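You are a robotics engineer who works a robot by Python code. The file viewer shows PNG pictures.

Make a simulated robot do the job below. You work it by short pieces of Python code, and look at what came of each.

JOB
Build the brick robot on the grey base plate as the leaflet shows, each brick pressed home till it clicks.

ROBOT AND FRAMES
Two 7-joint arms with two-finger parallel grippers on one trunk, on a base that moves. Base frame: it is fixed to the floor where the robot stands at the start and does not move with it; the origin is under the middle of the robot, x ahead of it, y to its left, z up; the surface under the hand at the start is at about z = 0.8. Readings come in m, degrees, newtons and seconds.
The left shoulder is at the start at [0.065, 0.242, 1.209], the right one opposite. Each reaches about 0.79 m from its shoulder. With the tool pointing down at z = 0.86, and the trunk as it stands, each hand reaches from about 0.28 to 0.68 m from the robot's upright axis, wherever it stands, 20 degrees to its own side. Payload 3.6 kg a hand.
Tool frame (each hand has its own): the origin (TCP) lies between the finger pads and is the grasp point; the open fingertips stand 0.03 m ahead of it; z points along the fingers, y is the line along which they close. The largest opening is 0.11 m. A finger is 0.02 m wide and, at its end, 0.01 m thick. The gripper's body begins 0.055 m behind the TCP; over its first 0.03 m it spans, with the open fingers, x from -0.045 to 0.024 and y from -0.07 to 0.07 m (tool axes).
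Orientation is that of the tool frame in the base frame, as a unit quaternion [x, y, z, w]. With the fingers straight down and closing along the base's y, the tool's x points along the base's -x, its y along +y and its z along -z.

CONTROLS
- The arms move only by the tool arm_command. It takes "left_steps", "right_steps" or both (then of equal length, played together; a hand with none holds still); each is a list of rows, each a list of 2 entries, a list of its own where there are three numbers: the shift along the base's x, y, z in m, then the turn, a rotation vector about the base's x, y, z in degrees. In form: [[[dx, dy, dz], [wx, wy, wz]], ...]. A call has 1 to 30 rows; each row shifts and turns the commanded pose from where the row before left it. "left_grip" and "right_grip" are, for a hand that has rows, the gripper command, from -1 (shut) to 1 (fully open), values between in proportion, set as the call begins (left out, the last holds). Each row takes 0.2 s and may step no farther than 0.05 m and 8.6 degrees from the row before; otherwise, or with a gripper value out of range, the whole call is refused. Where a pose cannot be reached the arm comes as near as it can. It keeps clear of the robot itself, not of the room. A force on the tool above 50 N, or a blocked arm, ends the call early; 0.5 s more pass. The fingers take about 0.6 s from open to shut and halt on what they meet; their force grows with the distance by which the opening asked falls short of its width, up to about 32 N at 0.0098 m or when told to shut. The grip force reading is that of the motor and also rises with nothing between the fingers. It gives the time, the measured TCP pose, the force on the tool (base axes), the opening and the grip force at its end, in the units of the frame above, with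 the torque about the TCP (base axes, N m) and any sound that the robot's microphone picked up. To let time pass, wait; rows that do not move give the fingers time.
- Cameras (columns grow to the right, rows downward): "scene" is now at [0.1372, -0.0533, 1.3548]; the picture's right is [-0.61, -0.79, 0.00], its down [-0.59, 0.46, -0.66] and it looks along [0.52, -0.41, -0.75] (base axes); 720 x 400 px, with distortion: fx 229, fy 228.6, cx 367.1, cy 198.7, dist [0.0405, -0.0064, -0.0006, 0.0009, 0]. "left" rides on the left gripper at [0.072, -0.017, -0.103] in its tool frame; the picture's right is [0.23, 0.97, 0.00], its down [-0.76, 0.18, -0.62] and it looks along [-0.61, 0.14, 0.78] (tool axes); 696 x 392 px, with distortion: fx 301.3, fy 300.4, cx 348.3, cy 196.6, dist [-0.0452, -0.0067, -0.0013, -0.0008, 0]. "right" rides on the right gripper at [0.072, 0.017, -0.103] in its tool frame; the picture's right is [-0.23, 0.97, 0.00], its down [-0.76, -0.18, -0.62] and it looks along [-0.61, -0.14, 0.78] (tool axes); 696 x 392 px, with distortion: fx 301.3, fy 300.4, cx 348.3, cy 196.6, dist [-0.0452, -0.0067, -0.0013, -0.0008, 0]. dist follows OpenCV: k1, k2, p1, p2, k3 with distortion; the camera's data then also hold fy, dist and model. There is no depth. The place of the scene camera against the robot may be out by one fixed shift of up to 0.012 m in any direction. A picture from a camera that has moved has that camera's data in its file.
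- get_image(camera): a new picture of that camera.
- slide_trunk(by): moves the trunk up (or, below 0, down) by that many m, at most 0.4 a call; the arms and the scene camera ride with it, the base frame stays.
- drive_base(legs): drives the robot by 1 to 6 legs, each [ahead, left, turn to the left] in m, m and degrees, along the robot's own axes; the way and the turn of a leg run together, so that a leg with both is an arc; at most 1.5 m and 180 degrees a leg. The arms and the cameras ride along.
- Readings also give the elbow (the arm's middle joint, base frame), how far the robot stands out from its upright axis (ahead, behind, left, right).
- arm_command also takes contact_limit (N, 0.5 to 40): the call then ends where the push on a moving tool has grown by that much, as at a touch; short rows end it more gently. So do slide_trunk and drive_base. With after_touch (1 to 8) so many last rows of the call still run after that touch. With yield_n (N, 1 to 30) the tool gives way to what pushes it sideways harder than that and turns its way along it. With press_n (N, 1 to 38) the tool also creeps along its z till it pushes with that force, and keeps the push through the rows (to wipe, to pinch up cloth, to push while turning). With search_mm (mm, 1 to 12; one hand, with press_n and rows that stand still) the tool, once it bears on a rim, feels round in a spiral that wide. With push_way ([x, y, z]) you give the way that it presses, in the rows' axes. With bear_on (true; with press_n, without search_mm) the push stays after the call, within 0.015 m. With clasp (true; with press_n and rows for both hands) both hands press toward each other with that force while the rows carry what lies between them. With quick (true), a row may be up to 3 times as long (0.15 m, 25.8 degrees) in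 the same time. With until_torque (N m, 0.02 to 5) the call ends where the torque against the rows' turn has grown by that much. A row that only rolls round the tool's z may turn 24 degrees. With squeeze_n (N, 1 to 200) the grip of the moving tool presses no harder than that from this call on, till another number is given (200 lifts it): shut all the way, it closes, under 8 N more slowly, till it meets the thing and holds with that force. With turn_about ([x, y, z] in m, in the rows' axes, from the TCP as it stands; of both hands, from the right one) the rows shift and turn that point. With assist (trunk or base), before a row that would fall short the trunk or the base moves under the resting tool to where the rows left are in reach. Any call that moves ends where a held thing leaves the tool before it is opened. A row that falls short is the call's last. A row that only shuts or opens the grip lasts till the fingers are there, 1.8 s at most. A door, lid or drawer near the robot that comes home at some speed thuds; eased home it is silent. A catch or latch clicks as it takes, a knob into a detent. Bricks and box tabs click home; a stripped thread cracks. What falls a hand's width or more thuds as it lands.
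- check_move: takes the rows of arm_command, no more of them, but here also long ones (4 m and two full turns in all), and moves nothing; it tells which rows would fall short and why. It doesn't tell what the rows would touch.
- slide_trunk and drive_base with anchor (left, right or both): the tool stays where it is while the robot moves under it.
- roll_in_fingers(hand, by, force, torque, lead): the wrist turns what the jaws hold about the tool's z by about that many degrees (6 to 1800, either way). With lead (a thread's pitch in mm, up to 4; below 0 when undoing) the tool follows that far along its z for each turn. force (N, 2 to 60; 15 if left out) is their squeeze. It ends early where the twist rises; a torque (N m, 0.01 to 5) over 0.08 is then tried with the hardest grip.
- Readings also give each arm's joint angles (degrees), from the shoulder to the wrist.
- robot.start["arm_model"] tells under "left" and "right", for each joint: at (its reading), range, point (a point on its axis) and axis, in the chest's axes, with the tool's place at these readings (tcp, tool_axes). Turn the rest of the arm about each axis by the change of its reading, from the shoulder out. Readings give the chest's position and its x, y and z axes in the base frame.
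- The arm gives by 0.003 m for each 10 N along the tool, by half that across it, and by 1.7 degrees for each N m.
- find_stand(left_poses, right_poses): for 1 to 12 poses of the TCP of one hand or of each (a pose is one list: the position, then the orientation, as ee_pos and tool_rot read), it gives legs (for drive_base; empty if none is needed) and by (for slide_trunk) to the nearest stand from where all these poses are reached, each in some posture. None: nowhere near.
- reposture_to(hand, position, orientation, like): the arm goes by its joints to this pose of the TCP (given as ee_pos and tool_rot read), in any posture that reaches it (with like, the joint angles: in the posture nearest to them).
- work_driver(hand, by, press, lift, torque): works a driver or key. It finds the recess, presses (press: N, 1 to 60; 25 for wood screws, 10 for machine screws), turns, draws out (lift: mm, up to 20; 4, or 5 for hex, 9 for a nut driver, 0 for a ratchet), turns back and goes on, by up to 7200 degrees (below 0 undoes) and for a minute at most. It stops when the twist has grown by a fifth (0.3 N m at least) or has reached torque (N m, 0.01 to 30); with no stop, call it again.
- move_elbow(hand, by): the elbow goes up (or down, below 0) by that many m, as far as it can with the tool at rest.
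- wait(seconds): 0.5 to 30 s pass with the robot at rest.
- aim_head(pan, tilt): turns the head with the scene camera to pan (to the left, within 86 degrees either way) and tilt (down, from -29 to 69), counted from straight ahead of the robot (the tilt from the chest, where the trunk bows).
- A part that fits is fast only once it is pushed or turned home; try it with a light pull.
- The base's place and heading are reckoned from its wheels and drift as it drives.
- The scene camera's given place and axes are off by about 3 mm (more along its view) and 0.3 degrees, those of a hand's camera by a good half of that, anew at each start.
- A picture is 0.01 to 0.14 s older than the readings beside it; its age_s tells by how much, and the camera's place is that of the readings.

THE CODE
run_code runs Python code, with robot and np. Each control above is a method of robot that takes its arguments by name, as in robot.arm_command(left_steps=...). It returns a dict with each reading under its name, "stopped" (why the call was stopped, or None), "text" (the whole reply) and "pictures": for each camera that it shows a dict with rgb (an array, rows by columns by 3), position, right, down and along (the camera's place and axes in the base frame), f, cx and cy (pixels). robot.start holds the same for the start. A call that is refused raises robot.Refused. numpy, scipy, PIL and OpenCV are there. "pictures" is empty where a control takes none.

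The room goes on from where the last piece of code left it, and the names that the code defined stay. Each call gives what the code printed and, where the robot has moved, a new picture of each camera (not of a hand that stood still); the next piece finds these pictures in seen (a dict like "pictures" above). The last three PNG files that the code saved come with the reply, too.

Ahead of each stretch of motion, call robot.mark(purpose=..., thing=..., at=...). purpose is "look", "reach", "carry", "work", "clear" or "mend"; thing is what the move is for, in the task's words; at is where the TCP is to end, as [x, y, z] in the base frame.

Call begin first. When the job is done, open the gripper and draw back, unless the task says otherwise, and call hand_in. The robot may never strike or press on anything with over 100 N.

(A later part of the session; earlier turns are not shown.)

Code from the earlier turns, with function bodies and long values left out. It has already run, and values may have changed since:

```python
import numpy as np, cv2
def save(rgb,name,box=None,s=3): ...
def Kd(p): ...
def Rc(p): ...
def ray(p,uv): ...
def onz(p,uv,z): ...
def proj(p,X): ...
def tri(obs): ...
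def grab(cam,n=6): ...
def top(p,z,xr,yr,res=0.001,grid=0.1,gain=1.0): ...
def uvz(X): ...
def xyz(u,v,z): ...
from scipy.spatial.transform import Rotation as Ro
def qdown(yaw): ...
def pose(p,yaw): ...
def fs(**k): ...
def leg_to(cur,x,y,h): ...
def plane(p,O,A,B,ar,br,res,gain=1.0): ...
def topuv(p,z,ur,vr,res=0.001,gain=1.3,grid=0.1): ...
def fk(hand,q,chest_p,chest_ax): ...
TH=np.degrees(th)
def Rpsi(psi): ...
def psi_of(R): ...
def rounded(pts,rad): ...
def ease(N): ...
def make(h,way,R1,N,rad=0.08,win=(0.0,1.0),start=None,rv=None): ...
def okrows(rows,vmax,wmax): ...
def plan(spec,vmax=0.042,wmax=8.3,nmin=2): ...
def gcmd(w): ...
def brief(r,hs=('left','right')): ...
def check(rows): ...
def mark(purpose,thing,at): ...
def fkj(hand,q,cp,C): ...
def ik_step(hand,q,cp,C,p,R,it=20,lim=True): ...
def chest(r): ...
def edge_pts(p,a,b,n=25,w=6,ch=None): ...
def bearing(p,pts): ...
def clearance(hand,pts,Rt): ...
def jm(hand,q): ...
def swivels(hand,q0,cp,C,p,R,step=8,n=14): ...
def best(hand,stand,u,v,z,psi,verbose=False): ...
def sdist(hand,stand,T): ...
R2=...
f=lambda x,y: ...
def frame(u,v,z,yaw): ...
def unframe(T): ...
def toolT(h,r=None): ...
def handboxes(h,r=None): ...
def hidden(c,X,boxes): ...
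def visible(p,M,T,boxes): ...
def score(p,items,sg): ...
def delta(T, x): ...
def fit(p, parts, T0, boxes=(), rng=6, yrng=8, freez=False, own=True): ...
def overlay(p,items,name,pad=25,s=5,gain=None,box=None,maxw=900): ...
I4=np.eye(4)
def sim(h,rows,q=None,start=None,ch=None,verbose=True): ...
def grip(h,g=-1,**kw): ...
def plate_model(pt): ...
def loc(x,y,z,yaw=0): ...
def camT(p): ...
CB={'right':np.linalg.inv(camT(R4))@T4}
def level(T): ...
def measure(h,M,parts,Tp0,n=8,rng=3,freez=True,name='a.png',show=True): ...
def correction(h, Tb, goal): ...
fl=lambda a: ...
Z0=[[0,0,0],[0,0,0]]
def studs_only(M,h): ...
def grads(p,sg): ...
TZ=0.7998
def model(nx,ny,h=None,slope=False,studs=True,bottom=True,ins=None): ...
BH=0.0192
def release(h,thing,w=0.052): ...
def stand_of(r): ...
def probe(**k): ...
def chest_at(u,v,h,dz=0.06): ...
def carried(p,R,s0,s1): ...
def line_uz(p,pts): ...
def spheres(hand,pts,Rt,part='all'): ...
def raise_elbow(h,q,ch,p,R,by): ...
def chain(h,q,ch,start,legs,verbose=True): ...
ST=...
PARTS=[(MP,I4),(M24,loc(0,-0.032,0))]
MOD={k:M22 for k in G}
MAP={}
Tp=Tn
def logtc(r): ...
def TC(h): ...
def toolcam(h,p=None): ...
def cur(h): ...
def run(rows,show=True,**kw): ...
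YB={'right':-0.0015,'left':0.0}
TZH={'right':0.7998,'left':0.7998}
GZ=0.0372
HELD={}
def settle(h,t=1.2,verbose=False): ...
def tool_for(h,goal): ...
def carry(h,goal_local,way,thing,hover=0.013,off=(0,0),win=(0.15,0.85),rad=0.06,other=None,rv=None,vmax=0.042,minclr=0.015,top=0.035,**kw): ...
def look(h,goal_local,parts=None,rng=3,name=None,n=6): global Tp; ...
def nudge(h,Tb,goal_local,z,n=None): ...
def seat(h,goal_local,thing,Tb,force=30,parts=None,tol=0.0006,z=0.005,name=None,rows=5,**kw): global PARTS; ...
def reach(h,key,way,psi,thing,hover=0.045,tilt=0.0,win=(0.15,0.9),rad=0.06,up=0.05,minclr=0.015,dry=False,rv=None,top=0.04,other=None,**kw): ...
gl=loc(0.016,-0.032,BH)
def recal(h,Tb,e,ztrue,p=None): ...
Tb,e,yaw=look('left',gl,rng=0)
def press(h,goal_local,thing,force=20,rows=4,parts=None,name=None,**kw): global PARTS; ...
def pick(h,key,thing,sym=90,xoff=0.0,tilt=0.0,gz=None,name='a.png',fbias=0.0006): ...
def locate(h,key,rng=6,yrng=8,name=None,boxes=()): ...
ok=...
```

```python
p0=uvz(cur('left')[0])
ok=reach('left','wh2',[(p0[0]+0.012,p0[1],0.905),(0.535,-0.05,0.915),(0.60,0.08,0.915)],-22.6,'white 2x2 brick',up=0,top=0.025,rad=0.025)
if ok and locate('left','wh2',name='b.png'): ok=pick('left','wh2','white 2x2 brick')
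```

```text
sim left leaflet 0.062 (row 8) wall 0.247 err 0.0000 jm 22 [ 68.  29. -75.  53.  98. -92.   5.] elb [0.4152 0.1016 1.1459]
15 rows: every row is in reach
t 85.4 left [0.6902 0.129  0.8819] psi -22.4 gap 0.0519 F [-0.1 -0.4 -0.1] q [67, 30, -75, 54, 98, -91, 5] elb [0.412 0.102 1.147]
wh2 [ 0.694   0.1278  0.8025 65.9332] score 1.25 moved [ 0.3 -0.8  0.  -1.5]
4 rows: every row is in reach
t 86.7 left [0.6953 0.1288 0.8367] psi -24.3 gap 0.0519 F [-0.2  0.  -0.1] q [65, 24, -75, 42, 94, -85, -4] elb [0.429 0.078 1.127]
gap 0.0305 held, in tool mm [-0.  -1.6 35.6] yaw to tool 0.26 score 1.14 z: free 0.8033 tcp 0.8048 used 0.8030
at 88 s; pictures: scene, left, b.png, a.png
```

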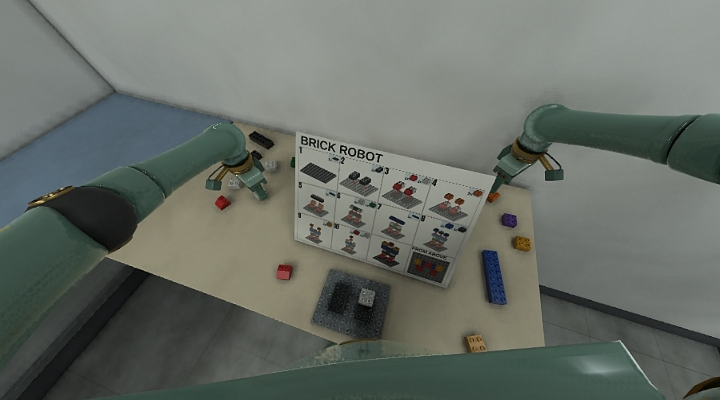

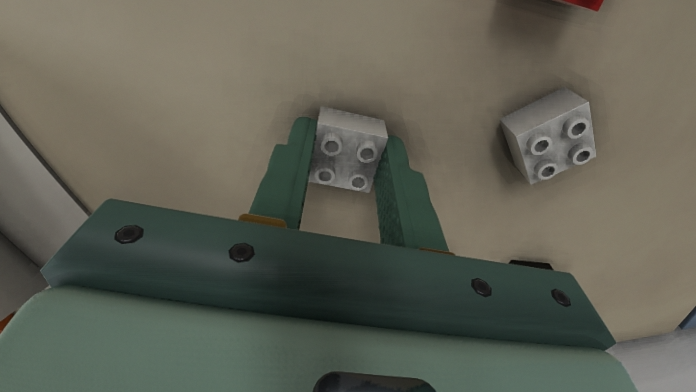

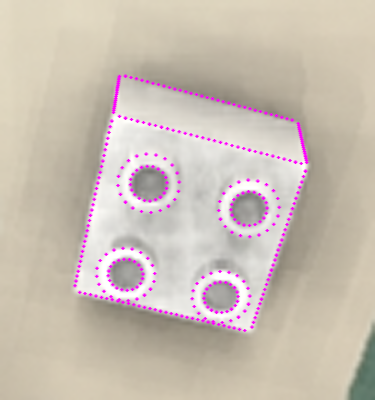

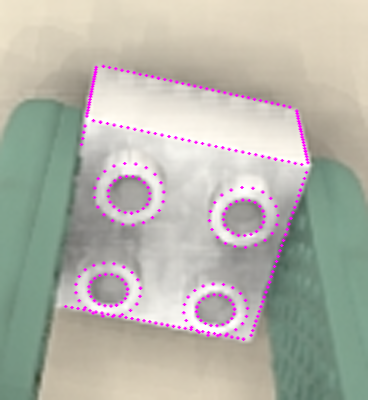

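```python
ZTOP=0.0043; ZIN=0.0031
def along_ray(h,Tb,e,z):
    c=np.array(robot.get_image(camera=h)['pictures'][h]['position']); w=(Tb@np.array([0,0,BH,1]))[:3]-c
    return e+w*((z-e[2])/w[2])
def seat(h,gl,thing,Tb,force=20,parts=None,name=None,rows=4,**kw):
    mark('work',thing,tool_for(h,Tp@gl)[:3,3])
    r=nudge(h,Tb,gl,0.0032); pre=np.zeros(2)
    for k in range(5):
        Tb,e,yaw=look(h,gl,parts,rng=0); F=np.array(r[h+'_contact_force']); print('    F',np.round(uvz(F),1))
        e1=along_ray(h,Tb,e,ZIN); e2=along_ray(h,Tb,e,ZTOP)
        if (np.linalg.norm(e1[:2])<0.0005 and e[2]<0.0042) or (np.linalg.norm(e[:2])<0.0004) or (e[2]<0.0033 and F[2]>1.5 and np.linalg.norm(e1[:2])<0.0008):
            if press(h,gl,thing,force,rows,parts,name,**kw): return True
            Tb,e,yaw=look(h,gl,parts,rng=0)
            if e[2]<0.0034: print('in the lead-in but no click'); return False
            Tb,e=recal(h,Tb,e,ZTOP); F=np.array(ST[h+'_contact_force'])
            r=run({h:[[[0,0,float((F[2]-2.5)*0.00033)],[0,0,0]]]},show=False); settle(h); continue
        if F[2]>1.5 and e[2]>0.0034: Tb,e=recal(h,Tb,e,0.7*ZTOP+0.3*e[2])
        n=-e[:2]/np.linalg.norm(e[:2])
        lag=0.0 if F[2]<1.5 else np.clip(0.4*3.0+(F[:2]@n),0,2.0)*0.0003
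        d=n*(np.linalg.norm(e[:2])+lag); dz=np.clip((F[2]-3.0)*0.00033,-0.001,0.003)
        dy=-yaw if abs(yaw)*max(MOD[HELD[h]]['box'][1][:2])>0.012 else 0.0
        print('    slide',np.round(uvz(np.r_[d,dz])*1e3,2),round(dy,2))
        r=run({h:[[fl([d[0]/2,d[1]/2,max(dz,0)]),[0,0,float(dy/2)]],[fl([d[0]/2,d[1]/2,min(dz,0)]),[0,0,float(dy/2)]]]},show=False); settle(h)
    print('NOT SEATED'); return False
def release(h,thing,w=0.052):
    F=ST[h+'_contact_force'][2]
    mark('clear',thing,cur(h)[0]+[0,0,0.05])
    r=run({h:[[[0,0,float(max(0,F)*0.00032)],[0,0,0]]]},show=False); F=np.round(uvz(r[h+'_contact_force']),1)
    r=run({h:[Z0]},show=False,**{h+'_grip':gcmd(w)}); settle(h); print('unloaded F',F,'opened',r[h+'_finger_gap'],uvz(r[h+'_ee_pos']))
gl=loc(0.016,0.032,BH); p0=uvz(cur('left')[0])
ok=carry('left',gl,[(p0[0]-0.01,p0[1],0.90),(0.56,0.03,0.915)],'white 2x2 brick',win=(0.1,0.85),hover=0.012)
if ok:
    Tb,e,yaw=look('left',gl,rng=4,name='a.png')
    if np.abs(e[:2]).max()<0.006 and seat('left',gl,'white 2x2 brick',Tb): release('left','white 2x2 brick')
```

```text
sim left leaflet 0.063 (row 5) wall 0.246 err 0.0000 jm 20 [  58.   22.  -98.  119.   85. -108.  114.] elb [0.4139 0.0577 1.0872]
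14 rows: every row is in reach
t 91.0 left [ 0.4976 -0.219   0.8711] psi 1.9 gap 0.0305 F [ 0.1 -0.4 -0.7] q [57, 21, -97, 118, 84, -108, 113] elb [0.412 0.057 1.084]
  off goal (u,v,z) mm [-0.69 -0.54  9.89] yaw -0.12 | slip [-0.01  0.08] -0.1 | scores 1.08 0.80 plate [ 0.483  -0.2537  0.8082  2.2   ] tilt [-0.15 -0.16]
  off goal (u,v,z) mm [-0.34 -0.23  4.29] yaw 0.02 | slip [0.   0.09] -0.0 | scores 1.08 0.81 plate [ 0.4832 -0.2535  0.8084  2.0333] tilt [-0.12 -0.12]
    F [ 0.7  0.  -0.6]
    slide [ 0.34  0.23 -1.  ] 0.0
  off goal (u,v,z) mm [-0.37 -0.18  3.95] yaw 0.08 | slip [0.02 0.08] -0.0 | scores 1.12 0.80 plate [ 0.4833 -0.2539  0.8079  1.9441] tilt [-0.17  0.  ]
    F [-0.1 -0.1  2.4]
t 93.4 left [ 0.4993 -0.2191  0.8616] psi 1.9 gap 0.0305 F [-2.5  0.9 21.5] q [56, 21, -97, 117, 82, -107, 112] elb [0.409 0.055 1.081]
   STOPPED: None HEARD: click
  off goal (u,v,z) mm [-0.34 -0.22  0.69] yaw 0.11 | slip [0.05 0.08] -0.1 | scores 1.09 0.81 plate [ 0.4834 -0.2539  0.8067  2.0453] tilt [-0.04 -0.15]
HOME wh2
unloaded F [ 0.8  0.2 -1. ] opened 0.0525 [ 0.4986 -0.22    0.8635]
at 95 s; pictures: scene, left, a.png
```

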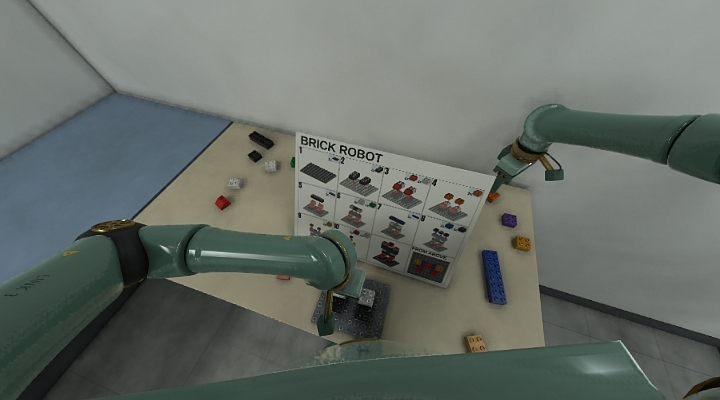

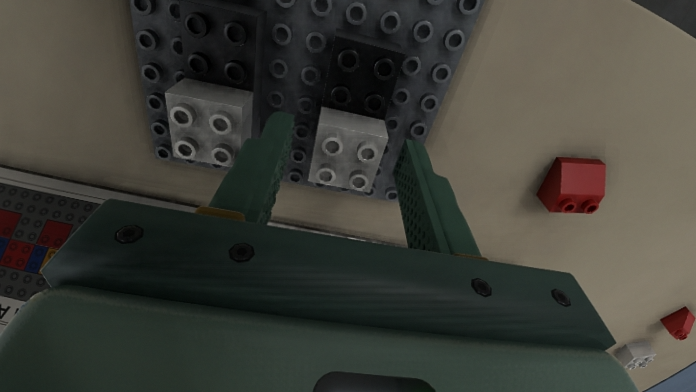

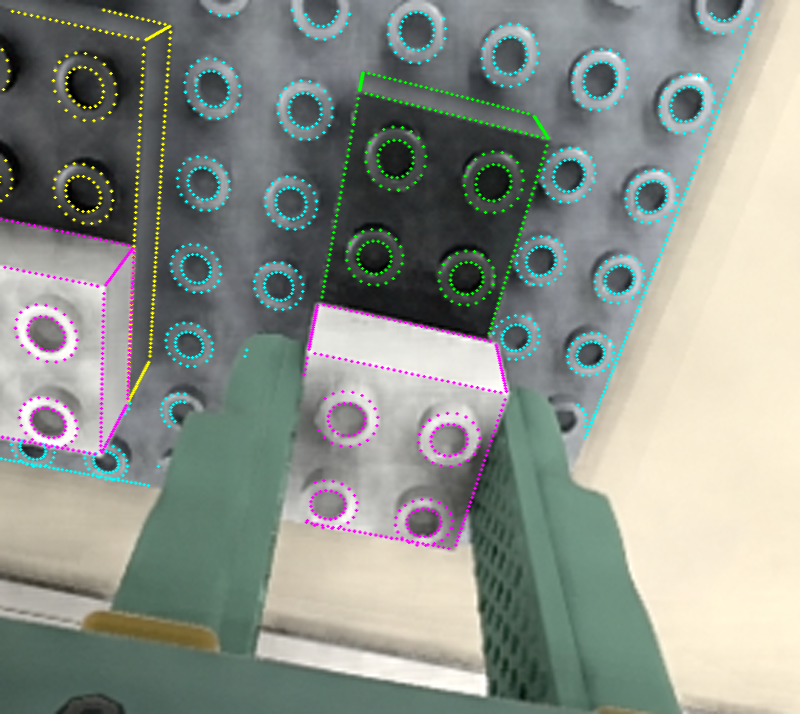

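```python
TZH['left']=0.802
def chk_pose(h,u,v,z,psi,tilt=0,via=None):
    p0,R0=cur(h); R1=Rpsi(psi)*Ro.from_euler('y',tilt,degrees=True)
    rows=plan({h:dict(way=[xyz(*w) for w in (via or [])]+[xyz(u,v,z)],R1=R1,start=(p0,R0),rad=0.01)})
    print((u,v,z,psi,tilt),end=' '); return check(rows)
for v in (-0.286,-0.222):
  for z in (0.862,0.875,0.89,0.90,0.91):
    chk_pose('left',0.466,v,z,2.1)
```

```text
(0.466, -0.286, 0.862, 2.1, 0) 2 rows: left hand would fall short: row 2 (row 2: the arm would meet the robot's body; short by 0.022 m and 0.0 degrees; the last pose is in reach with the trunk moved by 0.05 m; with assist the robot looks for a place from which the rows are in reach)
(0.466, -0.286, 0.875, 2.1, 0) 3 rows: left hand would fall short: row 2, 3 (row 2: the arm would meet the robot's body; short by 0.012 m and 0.0 degrees; the last pose is in reach with the trunk moved by 0.05 m; with assist the robot looks for a place from which the rows are in reach)
(0.466, -0.286, 0.89, 2.1, 0) 4 rows: left hand would fall short: row 3, 4 (row 3: the arm would meet the robot's body; short by 0.025 m and 0.0 degrees; the last pose is in reach with the trunk moved by 0.05 m; with assist the robot looks for a place from which the rows are in reach)
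(0.466, -0.286, 0.9, 2.1, 0) 4 rows: left hand would fall short: row 3, 4 (row 3: the arm would meet the robot's body; short by 0.029 m and 0.0 degrees; the last pose is in reach with the trunk moved by 0.1 m; with assist the robot looks for a place from which the rows are in reach)
(0.466, -0.286, 0.91, 2.1, 0) 4 rows: left hand would fall short: row 2, 3, 4 (row 2: the arm would meet the robot's body; short by 0.005 m and 0.0 degrees; the last pose is in reach with the trunk moved by 0.1 m; with assist the robot looks for a place from which the rows are in reach)
(0.466, -0.222, 0.862, 2.1, 0) 2 rows: every row is in reach
(0.466, -0.222, 0.875, 2.1, 0) 2 rows: every row is in reach
(0.466, -0.222, 0.89, 2.1, 0) 2 rows: every row is in reach
(0.466, -0.222, 0.9, 2.1, 0) 2 rows: left hand would fall short: row 2 (row 2: the arm would meet the robot's body; short by 0.008 m and 0.0 degrees; the last pose is in reach with the trunk moved by 0.05 m; with assist the robot looks for a place from which the rows are in reach)
(0.466, -0.222, 0.91, 2.1, 0) 2 rows: left hand would fall short: row 2 (row 2: the arm would meet the robot's body; short by 0.015 m and 0.0 degrees; the last pose is in reach with the trunk moved by 0.05 m; with assist the robot looks for a place from which the rows are in reach)
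at 95 s; pictures: scene
```

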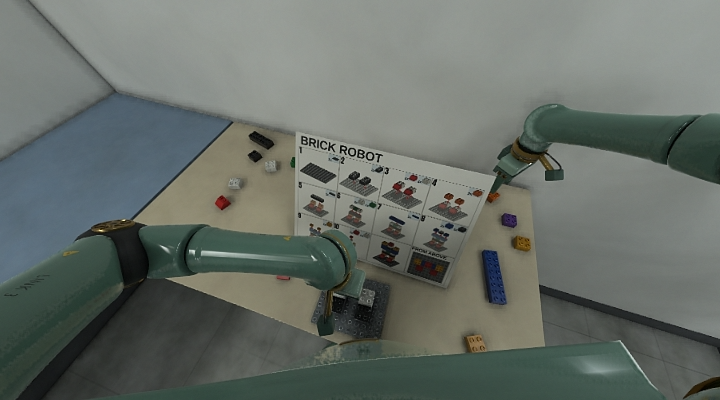

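```python
MAP['sl2']=np.array([0.6285,0.221,TZ,-20.5]); p0=uvz(cur('left')[0])
ok=reach('left','sl2',[(p0[0]+0.005,p0[1],0.905),(0.53,0.0,0.915)],-20.5,'red slope brick',up=0,top=0.025,rad=0.025)
if ok and locate('left','sl2',name='b.png'): ok=pick('left','sl2','red slope brick',sym=360,fbias=0.001)
```

```text
sim left leaflet 0.084 (row 7) wall 0.312 err 0.0000 jm 20 [ 66.  41. -73.  55. 100. -89.  -5.] elb [0.3623 0.1423 1.1538]
15 rows: every row is in reach
t 98.2 left [0.6284 0.2231 0.8787] psi -20.4 gap 0.0525 F [ 0.1 -0.6 -0.2] q [65, 41, -73, 53, 100, -88, -6] elb [0.364 0.14  1.152]
sl2 [  0.6298   0.2204   0.802  -21.1488] score 1.01 moved [ 1.3 -0.6  0.  -0.6]
4 rows: every row is in reach
t 99.3 left [0.631  0.2203 0.8377] psi -21.0 gap 0.0525 F [-0.5 -0.8  0.2] q [62, 36, -73, 44, 97, -83, -12] elb [0.379 0.122 1.133]
gap 0.0302 held, in tool mm [ 0.2 -1.5 36.3] yaw to tool -0.14 score 0.95 z: free 0.8023 tcp 0.8027 used 0.8017
at 100 s; pictures: scene, left, b.png, a.png
```

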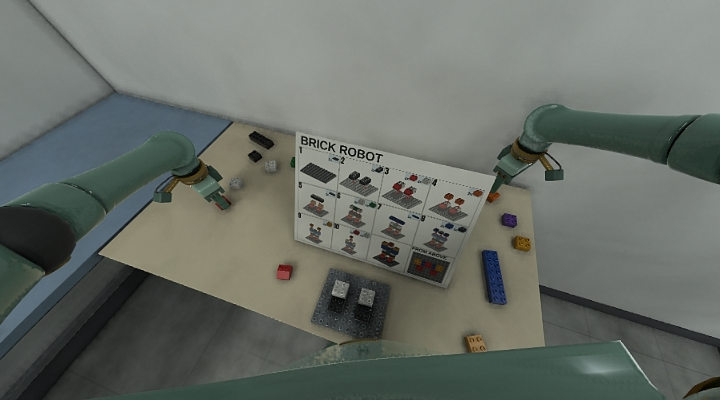

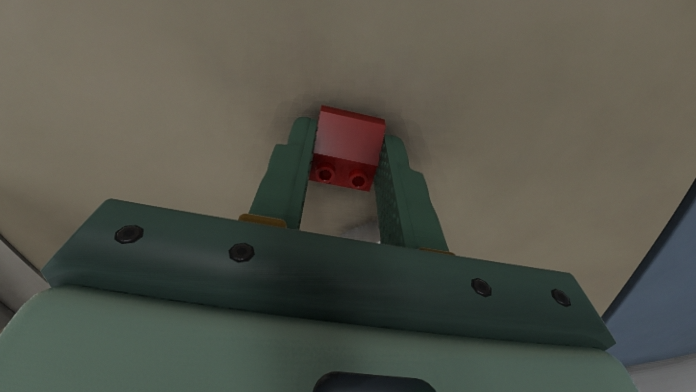

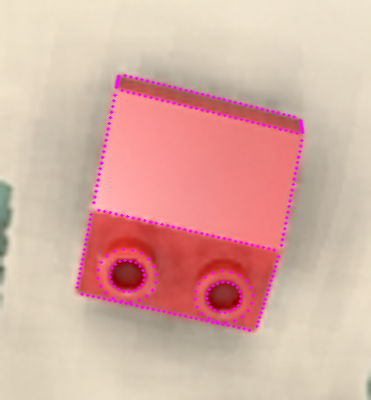

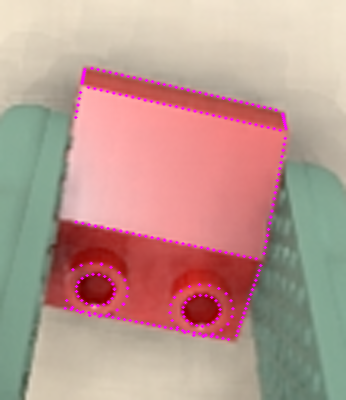

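```python
gl=loc(-0.016,0.032,BH); p0=uvz(cur('left')[0])
ok=carry('left',gl,[(p0[0]-0.005,p0[1]-0.005,0.895),(0.465,-0.10,0.895)],'red slope brick',win=(0.1,0.8),hover=0.012,off=(-0.004,0),top=0.014,rad=0.05)
if ok:
    Tb,e,yaw=look('left',gl,rng=4,name='a.png')
    if np.abs(e[:2]).max()<0.008 and seat('left',gl,'red slope brick',Tb): release('left','red slope brick')
```

```text
sim left leaflet 0.084 (row 6) wall 0.309 err 0.0000 jm 13 [  54.   23.  -98.  125.   83. -113.  120.] elb [0.394  0.0605 1.0712]
15 rows: every row is in reach
t 103.7 left [ 0.4628 -0.2209  0.8726] psi 2.3 gap 0.0302 F [-0.  -0.2  0.2] q [53, 23, -97, 125, 82, -114, 120] elb [0.391 0.059 1.068]
  off goal (u,v,z) mm [-4.82 -0.58 11.15] yaw 0.19 | slip [-0.02  0.1 ] 0.1 | scores 0.83 0.84 plate [ 0.4843 -0.2524  0.8083  1.9688] tilt [-0.21 -0.28]
  off goal (u,v,z) mm [ 0.15 -0.41  4.25] yaw 0.17 | slip [-0.02  0.04] 0.1 | scores 0.88 0.84 plate [ 0.4842 -0.2543  0.8075  1.9277] tilt [-0.15 -0.22]
    F [ 0.2 -1.   0.2]
    slide [-0.15  0.41 -0.92] 0.0
  off goal (u,v,z) mm [-0.02 -0.16  3.54] yaw 0.07 | slip [-0.01  0.05] 0.2 | scores 0.86 0.82 plate [ 0.4842 -0.2543  0.8075  2.0186] tilt [-0.06 -0.24]
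    F [-0.4 -0.   2. ]
t 106.0 left [ 0.4666 -0.2211  0.8622] psi 2.3 gap 0.0302 F [-1.3  2.7 19.5] q [52, 23, -97, 122, 80, -112, 117] elb [0.387 0.057 1.064]
   STOPPED: None HEARD: click
  off goal (u,v,z) mm [-0.01 -0.17  0.39] yaw -0.00 | slip [0.04 0.06] 0.1 | scores 0.85 0.83 plate [ 0.4848 -0.2541  0.8075  2.0956] tilt [-0.11 -0.2 ]
HOME sl2
unloaded F [ 0.6 -0.   1.9] opened 0.0523 [ 0.467  -0.2221  0.8617]
at 107 s; pictures: scene, left, a.png
```

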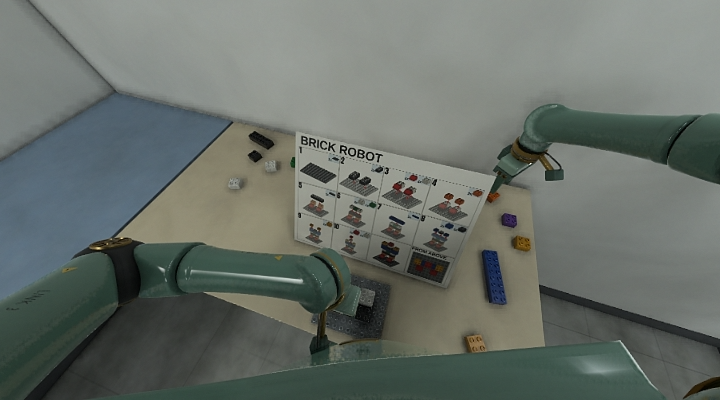

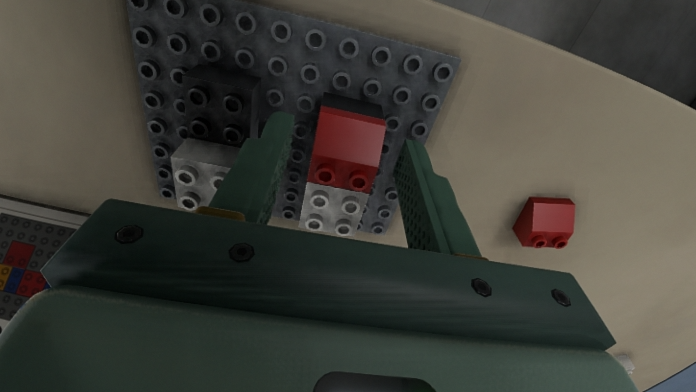

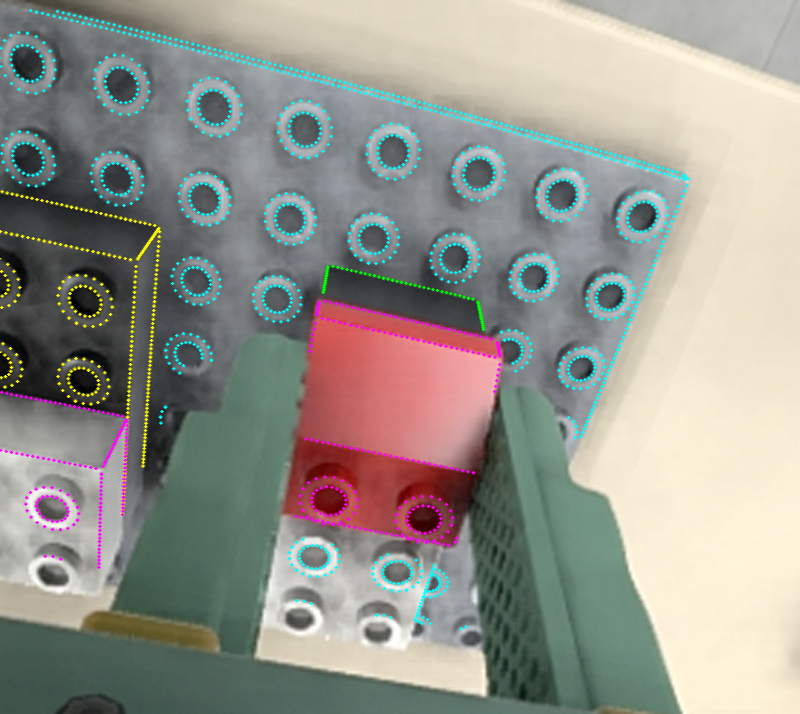

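```python
def seat(h,gl,thing,Tb,force=20,parts=None,name=None,rows=4,z0=0.0024,**kw):
    mark('work',thing,tool_for(h,Tp@gl)[:3,3])
    r=nudge(h,Tb,gl,z0)
    for k in range(5):
        Tb,e,yaw=look(h,gl,parts,rng=0); F=np.array(r[h+'_contact_force']); print('    F',np.round(uvz(F),1))
        e1=along_ray(h,Tb,e,ZIN)
        if (np.linalg.norm(e1[:2])<0.0005 and e[2]<0.0042) or (np.linalg.norm(e[:2])<0.0004) or (e[2]<0.0035 and F[2]>1.5 and np.linalg.norm(e1[:2])<0.0008):
            if press(h,gl,thing,force,rows,parts,name,**kw): return True
            Tb,e,yaw=look(h,gl,parts,rng=0)
            if e[2]<0.0034: print('in the lead-in but no click'); return False
            Tb,e=recal(h,Tb,e,ZTOP); F=np.array(ST[h+'_contact_force'])
            r=run({h:[[[0,0,float((F[2]-2.5)*0.00033)],[0,0,0]]]},show=False); settle(h); continue
        if F[2]>1.5 and e[2]>0.0035: Tb,e=recal(h,Tb,e,0.7*ZTOP+0.3*e[2])
        n=-e[:2]/np.linalg.norm(e[:2])
        lag=0.0 if F[2]<1.5 else np.clip(0.4*3.5+(F[:2]@n),0,2.0)*0.0003
        d=n*(np.linalg.norm(e[:2])+lag); dz=np.clip((F[2]-3.5)*0.00033,-0.001,0.003)
        dy=-yaw if abs(yaw)*max(MOD[HELD[h]]['box'][1][:2])>0.012 else 0.0
        print('    slide',np.round(uvz(np.r_[d,dz])*1e3,2),round(dy,2))
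        r=run({h:[[fl([d[0]/2,d[1]/2,max(dz,0)]),[0,0,float(dy/2)]],[fl([d[0]/2,d[1]/2,min(dz,0)]),[0,0,float(dy/2)]]]},show=False); settle(h)
    print('NOT SEATED'); return False
MAP['sl1']=np.array([0.4985,-0.063,TZ,11.6]); p0=uvz(cur('left')[0])
ok=reach('left','sl1',[(p0[0]+0.008,p0[1],0.895),(0.497,-0.075,0.90)],11.6,'red slope brick',up=0,top=0,rad=0.018)
if ok and locate('left','sl1'): ok=pick('left','sl1','red slope brick',sym=360,fbias=0.0012)
if ok and locate('right','or2'): ok=pick('right','or2','orange brick',name='b.png',fbias=0.0006)
```

```text
sim left leaflet 0.090 (row 6) wall 0.443 err 0.0000 jm 16 [  55.   48.  -85.  123.   84. -100.   95.] elb [0.3091 0.1498 1.1234]
7 rows: every row is in reach
t 109.1 left [ 0.4976 -0.0626  0.8816] psi 11.5 gap 0.0523 F [-0.6 -0.1  0.5] q [55, 48, -86, 122, 84, -98, 94] elb [0.309 0.15  1.127]
sl1 [ 0.4989 -0.0657  0.802  12.1172] score 0.97 moved [ 0.4 -2.7  0.   0.5]
4 rows: every row is in reach
t 110.3 left [ 0.5014 -0.0608  0.835 ] psi 12.2 gap 0.0523 F [-1.  -0.9  0. ] q [50, 46, -87, 115, 77, -93, 90] elb [0.307 0.138 1.102]
gap 0.0307 held, in tool mm [ 1.2 -1.6 35.9] yaw to tool -0.28 score 0.96 z: free 0.8022 tcp 0.8027 used 0.8016
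or2 [ 0.9107 -0.5599  0.7995 51.4824] score 0.73 moved [ 0.1  0.1  0.  -0.1]
4 rows: every row is in reach
t 112.7 right [ 0.9116 -0.5598  0.8372] psi 51.8 gap 0.0524 F [ 0.1 -0.4 -0.6] q [75, 47, -106, 59, 112, -66, 1] elb [ 0.694 -0.674  1.186]
gap 0.0306 held, in tool mm [-0.6 -0.6 39.5] yaw to tool -0.41 score 0.64 z: free 0.7985 tcp 0.7976 used 0.7983
at 114 s; pictures: scene, right, left, a.png, b.png
```

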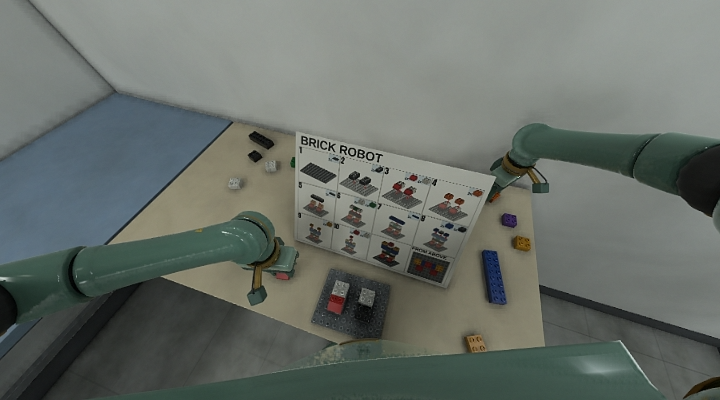

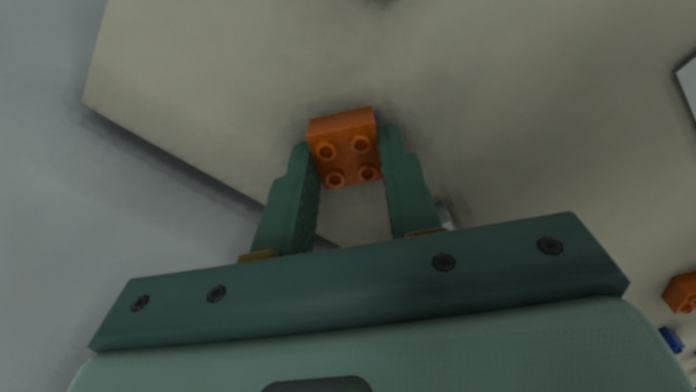

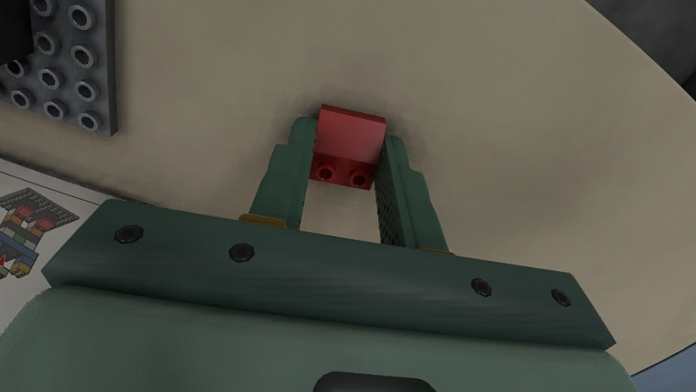

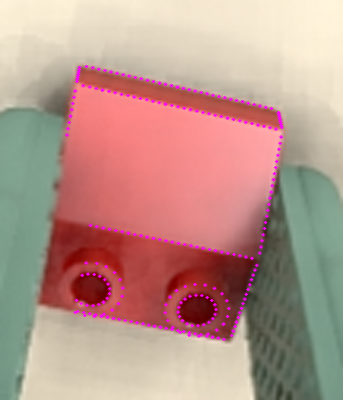

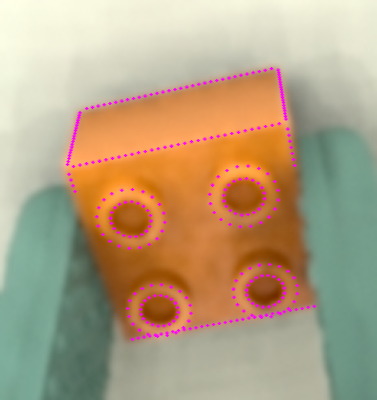

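```python
from scipy.optimize import least_squares
def ringfit(P,x0=None):
    uv=np.array(P)/4+[440,0]-0.5
    def res(x):
        c=uvz(onz(R2,uv,x[1])); return np.hypot(c[:,0]-0.229-(x[2] if x0 is None else x0),c[:,1]+0.197)-x[0]
    o=least_squares(res,[0.12,0.6,0.0]); print('r %.3f z %.3f x0 %.3f rms %.4f'%(*o.x,np.std(o.fun)))
ringfit([(595,757),(500,752),(420,715),(360,650),(335,560),(360,400),(440,260),(600,120),(800,20)])
ringfit([(550,720),(450,650),(420,560),(450,420),(530,280),(700,140),(900,92)])
ringfit([(660,800),(635,720),(680,570),(800,420),(1020,270)])
ringfit([(900,903),(800,890),(715,845)],0.0)
for u,v in ((0.8,-0.5),(0.85,-0.55)): print(probe(right_poses=[pose(xyz(u,v,1.62),30)]),probe(right_poses=[pose(xyz(u,v,1.45),30)]),probe(right_poses=[pose(xyz(u+0.1,v,1.4),30)]))
```

```text
r 0.121 z 0.646 x0 0.005 rms 0.0019
r 0.101 z 0.653 x0 0.003 rms 0.0017
r 0.087 z 0.737 x0 0.003 rms 0.0003
r 0.088 z 0.761 x0 0.000 rms 0.0015
[ 0.276 -0.356 22.8    0.3  ] [ 0.276 -0.356 22.8    0.2  ] [ 0.276 -0.356 37.8    0.2  ]
[ 0.276 -0.356 52.8    0.2  ] [ 0.276 -0.356 22.8    0.3  ] [ 0.276 -0.356 52.8    0.2  ]
at 114 s; pictures: scene
```

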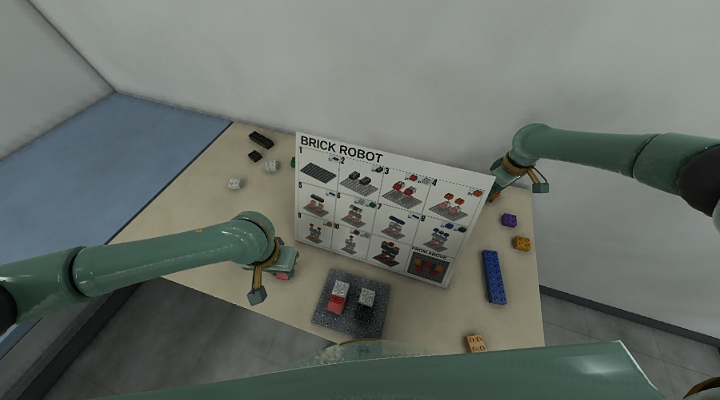

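```python
gl=loc(-0.016,-0.032,BH)
mark('carry','red slope brick',tool_for('left',Tp@gl)[:3,3])
r=robot.slide_trunk(by=0.06); ST=r; brief(r); settle('left')
ok=not r['stopped'] and carry('left',gl,[(0.468,-0.19,0.90)],'red slope brick',win=(0.0,0.8),hover=0.012,off=(-0.004,0),top=0.024,rad=0.03)
if ok:
    Tb,e,yaw=look('left',gl,rng=4,name='a.png')
    if np.abs(e[:2]).max()<0.008 and seat('left',gl,'red slope brick',Tb): release('left','red slope brick')
```

```text
t 115.0 stopped None chest [ 0.2922 -0.3521  1.3296] trunk [-0.444, 0.319]
  left [ 0.5    -0.0627  0.8961] psi 12.27 lean [-0.03  0.11] gap 0.0307 gf 31.3 F [-0.1 -0.6 -0.2] T [-0.01  0.01  0.05] 
    q [45.4, 44.8, -81.9, 113.6, 77.8, -95.9, 88.5] elb [0.296  0.1239 1.1555]
  right [ 0.9105 -0.5596  0.8981] psi 51.68 lean [ 0.16 -0.03] gap 0.0306 gf 32.3 F [0.  0.3 0.9] T [ 0.02 -0.   -0.03] 
    q [55.4, 44.6, -68.2, 54.8, 95.8, -83.6, 3.5] elb [ 0.6651 -0.6762  1.1919]
sim left leaflet 0.100 (row 0) wall 0.445 err 0.0000 jm 25 [  40.   13.  -95.  108.   72. -112.  113.] elb [ 0.3716 -0.0128  1.0793]
8 rows: every row is in reach
t 117.2 left [ 0.4683 -0.2842  0.8727] psi 2.5 gap 0.0307 F [-0.4 -0.5  0.3] q [39, 12, -94, 107, 71, -111, 112] elb [ 0.371 -0.01   1.081]
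  off goal (u,v,z) mm [-2.2   0.62 10.77] yaw -0.07 | slip [-0.01 -0.  ] 0.2 | scores 0.69 0.93 plate [ 0.4838 -0.2531  0.8069  2.103 ] tilt [0.02 0.17]
  off goal (u,v,z) mm [-0.7  -1.36  4.22] yaw -0.13 | slip [0.03 0.  ] 0.1 | scores 0.71 0.91 plate [ 0.4825 -0.2528  0.8081  2.1818] tilt [-0.02 -0.  ]
    F [0.2 1.1 8.1]
  recal shift mm [-0.03 -0.01  0.06]
    slide [1.01 1.89 1.52] 0.0
  off goal (u,v,z) mm [ 0.21 -0.32  4.92] yaw -0.12 | slip [ 0.01 -0.  ] 0.1 | scores 0.71 0.92 plate [ 0.4836 -0.2539  0.8075  2.2619] tilt [-0.06  0.2 ]
    F [-0.1  0.2 -0.5]
t 119.7 left [ 0.4722 -0.2856  0.8618] psi 2.4 gap 0.0307 F [-0.2  3.2 18.3] q [38, 12, -94, 105, 69, -109, 110] elb [ 0.37  -0.014  1.078]
   STOPPED: None HEARD: click
  off goal (u,v,z) mm [-0.06 -0.14  0.21] yaw -0.22 | slip [0.05 0.02] 0.3 | scores 0.68 0.91 plate [ 0.4843 -0.254   0.8077  2.3438] tilt [-0.22  0.09]
HOME sl1
unloaded F [ 0.9 -0.2  1.6] opened 0.0525 [ 0.4719 -0.286   0.8615]
at 121 s; pictures: scene, right, left, a.png
```

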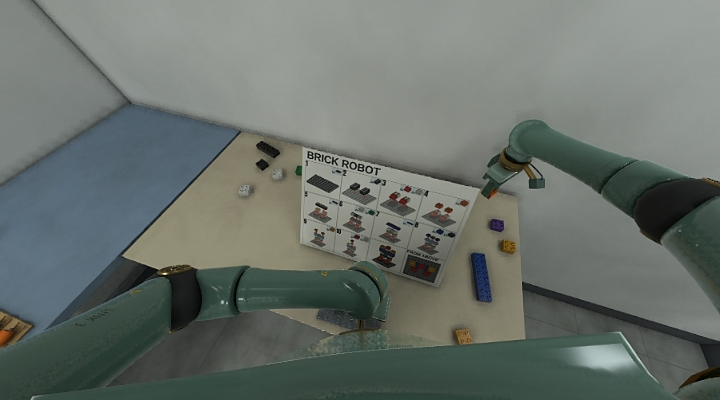

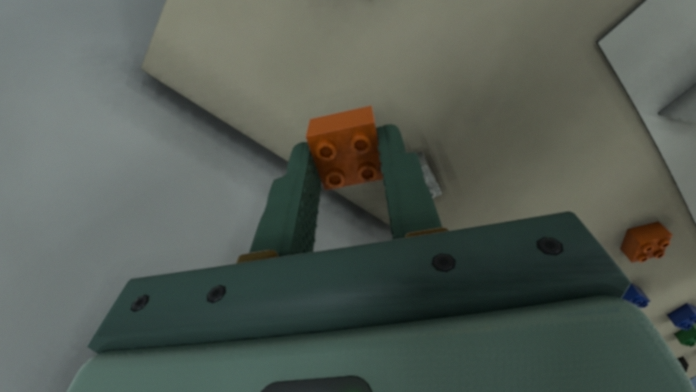

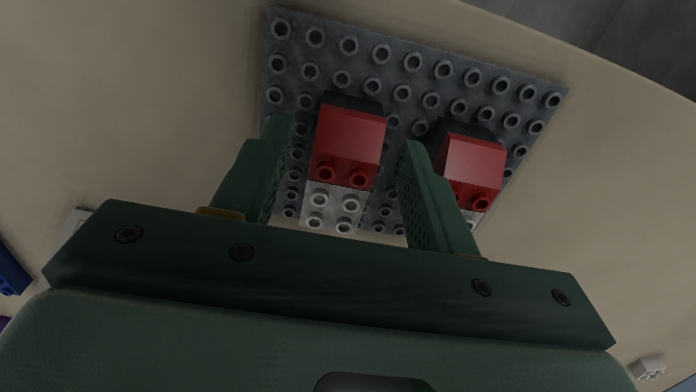

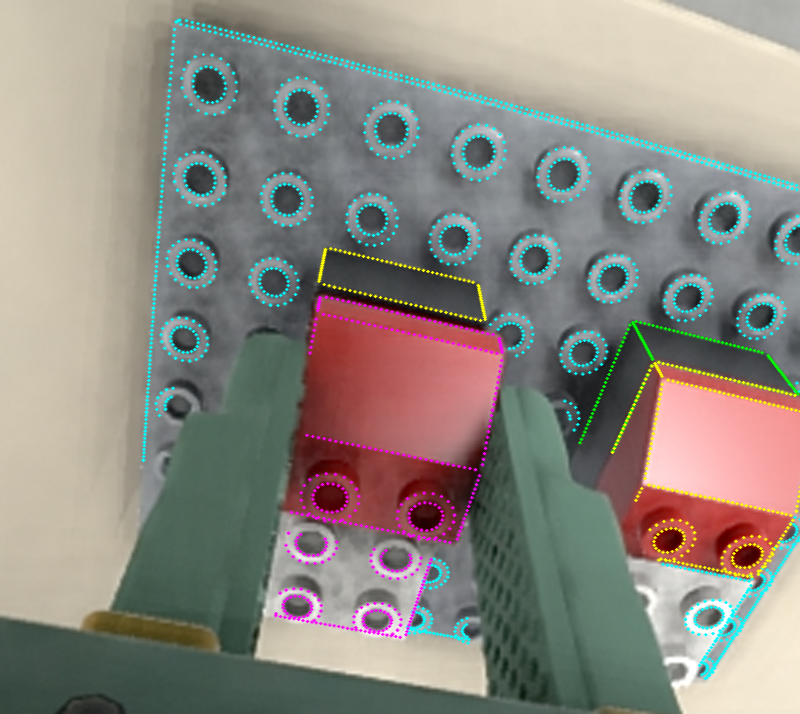

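```python
def chest_at(u,v,h,dz=0.12):
    Rz=Ro.from_euler('z',h+TH,degrees=True).as_matrix(); k=np.clip(1-dz/0.18,0,3)
    return xyz(u,v,0)+Rz@np.array([0.0445*k,0.0,1.2105+dz]), Rz@Ro.from_euler('y',7.26*k,degrees=True).as_matrix()
print(ST['chest axes'],uvz(chest_at(0.276,-0.356,22.8)[0]),uvz(ST['chest position']))
PC=unframe(Tp); print(PC)
TLb={'or1':(0.829,-0.243,0.837,-123),'blk26':(0.909,0.264,0.837,-106),'red':(0.928,-0.025,0.837,-130),'blue2':(0.88,-0.145,0.837,-82),'topL':(0.501,-0.205,0.99,-178),'topC':(0.5,-0.253,1.04,-178),'wh3':(0.705,0.228,0.837,-68)}
TRb={'b8':(0.5,-0.253,0.94,92),'yelN':(0.493,-0.534,0.837,25),'yelL':(0.5,-0.205,1.0,92)}
res=[]
for dz in (0.06,0.12):
 for u in (0.27,0.29):
  for v in np.arange(-0.17,0.02,0.03):
    for h in range(-65,-20,10):
        s=(u,round(float(v),2),h,dz); d=sdist('left',s,TLb); dr=sdist('right',s,TRb)
        if min(d.values())>0.27 and max(d.values())<0.585 and dr['b8']<0.58:
            b=best('left',s,0.829,-0.243,0.837,-33)
            if b: res.append((s,b,d,dr))
res.sort(key=lambda x:-x[1][0]); print(len(res))
for s,b,d,dl in res[:22]: print(s,float(b[0]),b[1:],{k:round(float(x),3) for k,x in d.items()},[round(float(x),3) for x in dl.values()])
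```

```text
[[0.9925, 0.1114, -0.0498], [-0.1116, 0.9938, 0.0002], [0.0496, 0.0054, 0.9988]] [ 0.2897 -0.3503  1.3305] [ 0.2919 -0.3518  1.3303]
[ 0.4843 -0.254   0.8077  2.3438]
44
(0.27, -0.08, -45, 0.06) 0.034 (39, 70) {'or1': 0.523, 'blk26': 0.538, 'red': 0.519, 'blue2': 0.512, 'topL': 0.277, 'topC': 0.313, 'wh3': 0.375} [0.393, 0.499, 0.383]
(0.27, -0.05, -45, 0.06) 0.034 (28, 63) {'or1': 0.54, 'blk26': 0.527, 'red': 0.525, 'blue2': 0.525, 'topL': 0.306, 'topC': 0.343, 'wh3': 0.362} [0.392, 0.515, 0.378]
(0.27, -0.02, -55, 0.06) 0.034 (51, 71) {'or1': 0.522, 'blk26': 0.513, 'red': 0.506, 'blue2': 0.506, 'topL': 0.297, 'topC': 0.334, 'wh3': 0.353} [0.427, 0.57, 0.408]
(0.27, 0.01, -65, 0.06) 0.034 (67, 76) {'or1': 0.507, 'blk26': 0.506, 'red': 0.492, 'blue2': 0.491, 'topL': 0.287, 'topC': 0.323, 'wh3': 0.35} [0.465, 0.628, 0.441]
(0.27, 0.01, -55, 0.06) 0.034 (45, 63) {'or1': 0.541, 'blk26': 0.503, 'red': 0.513, 'blue2': 0.52, 'topL': 0.326, 'topC': 0.364, 'wh3': 0.341} [0.432, 0.588, 0.409]
(0.29, -0.11, -35, 0.06) 0.034 (27, 68) {'or1': 0.529, 'blk26': 0.542, 'red': 0.526, 'blue2': 0.519, 'topL': 0.282, 'topC': 0.317, 'wh3': 0.377} [0.348, 0.434, 0.344]
(0.29, -0.08, -45, 0.06) 0.034 (50, 75) {'or1': 0.509, 'blk26': 0.522, 'red': 0.502, 'blue2': 0.497, 'topL': 0.276, 'topC': 0.312, 'wh3': 0.363} [0.374, 0.485, 0.364]
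(0.29, -0.05, -45, 0.06) 0.034 (44, 69) {'or1': 0.527, 'blk26': 0.511, 'red': 0.508, 'blue2': 0.51, 'topL': 0.305, 'topC': 0.342, 'wh3': 0.35} [0.373, 0.501, 0.359]
(0.29, -0.02, -55, 0.06) 0.034 (62, 75) {'or1': 0.51, 'blk26': 0.497, 'red': 0.489, 'blue2': 0.491, 'topL': 0.298, 'topC': 0.334, 'wh3': 0.341} [0.408, 0.557, 0.388]
(0.29, -0.02, -45, 0.06) 0.034 (38, 61) {'or1': 0.547, 'blk26': 0.501, 'red': 0.515, 'blue2': 0.524, 'topL': 0.334, 'topC': 0.372, 'wh3': 0.339} [0.374, 0.519, 0.356]
(0.29, 0.01, -65, 0.06) 0.034 (63, 80) {'or1': 0.495, 'blk26': 0.491, 'red': 0.475, 'blue2': 0.476, 'topL': 0.288, 'topC': 0.325, 'wh3': 0.339} [0.447, 0.614, 0.421]
(0.29, 0.01, -55, 0.06) 0.034 (57, 68) {'or1': 0.529, 'blk26': 0.487, 'red': 0.496, 'blue2': 0.505, 'topL': 0.326, 'topC': 0.364, 'wh3': 0.329} [0.413, 0.575, 0.39]
(0.27, -0.11, -45, 0.12) 0.034 (17, 59) {'or1': 0.55, 'blk26': 0.583, 'red': 0.556, 'blue2': 0.545, 'topL': 0.287, 'topC': 0.309, 'wh3': 0.431} [0.43, 0.53, 0.414]
(0.27, -0.08, -55, 0.12) 0.034 (51, 67) {'or1': 0.532, 'blk26': 0.569, 'red': 0.537, 'blue2': 0.526, 'topL': 0.28, 'topC': 0.301, 'wh3': 0.422} [0.455, 0.579, 0.434]
(0.27, -0.05, -65, 0.12) 0.034 (70, 73) {'or1': 0.517, 'blk26': 0.561, 'red': 0.523, 'blue2': 0.511, 'topL': 0.271, 'topC': 0.292, 'wh3': 0.418} [0.483, 0.631, 0.457]
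(0.27, -0.05, -55, 0.12) 0.034 (46, 60) {'or1': 0.548, 'blk26': 0.557, 'red': 0.541, 'blue2': 0.537, 'topL': 0.305, 'topC': 0.33, 'wh3': 0.408} [0.456, 0.595, 0.432]
(0.27, -0.02, -65, 0.12) 0.034 (64, 66) {'or1': 0.533, 'blk26': 0.549, 'red': 0.527, 'blue2': 0.521, 'topL': 0.297, 'topC': 0.32, 'wh3': 0.404} [0.489, 0.648, 0.459]
(0.27, 0.01, -65, 0.12) 0.034 (57, 59) {'or1': 0.55, 'blk26': 0.538, 'red': 0.532, 'blue2': 0.533, 'topL': 0.323, 'topC': 0.349, 'wh3': 0.392} [0.496, 0.666, 0.464]
(0.29, -0.11, -45, 0.12) 0.034 (45, 65) {'or1': 0.537, 'blk26': 0.568, 'red': 0.54, 'blue2': 0.53, 'topL': 0.285, 'topC': 0.307, 'wh3': 0.42} [0.412, 0.516, 0.396]
(0.29, -0.08, -55, 0.12) 0.034 (68, 72) {'or1': 0.519, 'blk26': 0.554, 'red': 0.521, 'blue2': 0.511, 'topL': 0.279, 'topC': 0.301, 'wh3': 0.412} [0.437, 0.565, 0.415]
(0.29, -0.08, -45, 0.12) 0.034 (33, 58) {'or1': 0.553, 'blk26': 0.557, 'red': 0.544, 'blue2': 0.541, 'topL': 0.311, 'topC': 0.335, 'wh3': 0.407} [0.409, 0.53, 0.389]
(0.29, -0.05, -65, 0.12) 0.034 (66, 77) {'or1': 0.505, 'blk26': 0.547, 'red': 0.507, 'blue2': 0.496, 'topL': 0.272, 'topC': 0.293, 'wh3': 0.409} [0.465, 0.617, 0.438]
at 121 s; pictures: none, as the robot has not moved
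```

```python
LS=(0.285,-0.085,-48); sc_=stand_of(ST)
def chk_at(h,stand,poses,psi0=None):
    # poses in the table frame at another stand, tested from the present one
    p,R=cur(h); ps=psi_of(R) if psi0 is None else psi0; rows=[]
    for (u,v,z,psi) in poses:
        p1,_=carried(xyz(u,v,z),Rpsi(psi),stand,sc_); ps1=psi+sc_[2]-stand[2]
        rows.append([fl(p1-p),[0,0,float(ps1-ps)]]); p=p1; ps=ps1
    t=robot.check_move(**{h+'_steps':rows})['text']; print(poses[-1],t[:200])
for psi in (-88,-268):
  for v,z in ((-0.253,0.93),(-0.221,0.95),(-0.285,0.95),(-0.205,1.0),(-0.301,1.0),(-0.253,1.04)):
    chk_at('left',LS,[(0.62,0.1,1.0,-100),(0.56,-0.2,1.1,(psi-100)/2),(0.5,v,z+0.03,psi),(0.5,v,z,psi)])
```

```text
(0.5, -0.253, 0.93, -88) left hand would fall short: row 1, 2, 3 (row 1: joint 4 at its end (1 is at the shoulder); short by 0.205 m and 15.0 degrees; another posture of the arm reaches the last pose; with assist the robot lo
(0.5, -0.221, 0.95, -88) left hand would fall short: row 1, 2, 3 (row 1: joint 4 at its end (1 is at the shoulder); short by 0.205 m and 15.0 degrees; another posture of the arm reaches the last pose; with assist the robot lo
(0.5, -0.285, 0.95, -88) left hand would fall short: row 1, 2, 3 (row 1: joint 4 at its end (1 is at the shoulder); short by 0.205 m and 15.0 degrees; another posture of the arm reaches the last pose; with assist the robot lo
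(0.5, -0.205, 1.0, -88) left hand would fall short: row 1, 2, 3 (row 1: joint 4 at its end (1 is at the shoulder); short by 0.205 m and 15.0 degrees; another posture of the arm reaches the last pose; with assist the robot lo
(0.5, -0.301, 1.0, -88) left hand would fall short: row 1, 2, 3 (row 1: joint 4 at its end (1 is at the shoulder); short by 0.205 m and 15.0 degrees; another posture of the arm reaches the last pose; with assist the robot lo
(0.5, -0.253, 1.04, -88) left hand would fall short: row 1, 2, 3 (row 1: joint 4 at its end (1 is at the shoulder); short by 0.205 m and 15.0 degrees; another posture of the arm reaches the last pose; with assist the robot lo
(0.5, -0.253, 0.93, -268) left hand would fall short: row 1, 2, 3 (row 1: joint 4 at its end (1 is at the shoulder); short by 0.205 m and 15.0 degrees; another posture of the arm reaches the last pose; with assist the robot lo
(0.5, -0.221, 0.95, -268) left hand would fall short: row 1, 2, 3 (row 1: joint 4 at its end (1 is at the shoulder); short by 0.205 m and 15.0 degrees; another posture of the arm reaches the last pose; with assist the robot lo
(0.5, -0.285, 0.95, -268) left hand would fall short: row 1, 2, 3 (row 1: joint 4 at its end (1 is at the shoulder); short by 0.205 m and 15.0 degrees; another posture of the arm reaches the last pose; with assist the robot lo
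(0.5, -0.205, 1.0, -268) left hand would fall short: row 1, 2, 3 (row 1: joint 4 at its end (1 is at the shoulder); short by 0.205 m and 15.0 degrees; another posture of the arm reaches the last pose; with assist the robot lo
(0.5, -0.301, 1.0, -268) left hand would fall short: row 1, 2, 3 (row 1: joint 4 at its end (1 is at the shoulder); short by 0.205 m and 15.0 degrees; another posture of the arm reaches the last pose; with assist the robot lo
(0.5, -0.253, 1.04, -268) left hand would fall short: row 1, 2, 3 (row 1: joint 4 at its end (1 is at the shoulder); short by 0.205 m and 15.0 degrees; another posture of the arm reaches the last pose; with assist the robot lo
at 121 s; pictures: scene
```

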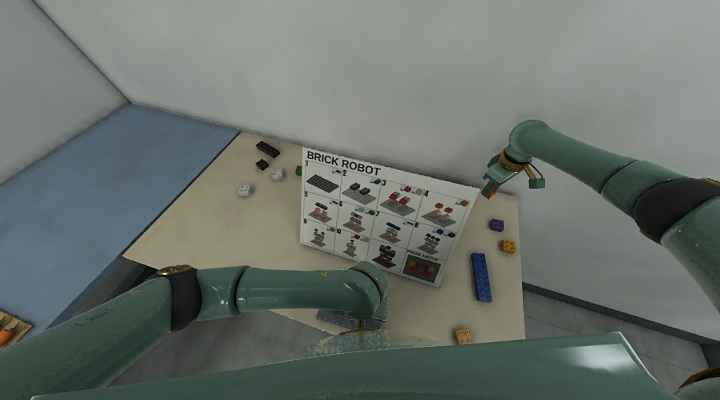

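```python
def chk_at(h,stand,poses,psi0=None,n=230):
    p,R=cur(h); ps=psi_of(R) if psi0 is None else psi0; rows=[]
    for (u,v,z,psi) in poses:
        p1,_=carried(xyz(u,v,z),Rpsi(psi),stand,sc_); ps1=psi+sc_[2]-stand[2]
        rows.append([fl(p1-p),[0,0,float(ps1-ps)]]); p=p1; ps=ps1
    t=robot.check_move(**{h+'_steps':rows})['text']; print(poses[-1],t.replace('left hand would fall short','SHORT').replace(' (1 is at the shoulder)','')[:n])
for psi in (-88,-268):
  for v,z in ((-0.253,0.93),(-0.221,0.95),(-0.205,1.0),(-0.301,1.0),(-0.253,1.04)):
    chk_at('left',LS,[(0.5,-0.3,0.9,-70),(0.52,-0.35,1.0,psi),(0.5,v,z+0.03,psi),(0.5,v,z,psi)],n=130)
```

```text
(0.5, -0.253, 0.93, -88) every row is in reach
(0.5, -0.221, 0.95, -88) every row is in reach
(0.5, -0.205, 1.0, -88) every row is in reach
(0.5, -0.301, 1.0, -88) every row is in reach
(0.5, -0.253, 1.04, -88) every row is in reach
(0.5, -0.253, 0.93, -268) every row is in reach
(0.5, -0.221, 0.95, -268) every row is in reach
(0.5, -0.205, 1.0, -268) every row is in reach
(0.5, -0.301, 1.0, -268) every row is in reach
(0.5, -0.253, 1.04, -268) every row is in reach
at 121 s; pictures: scene
```

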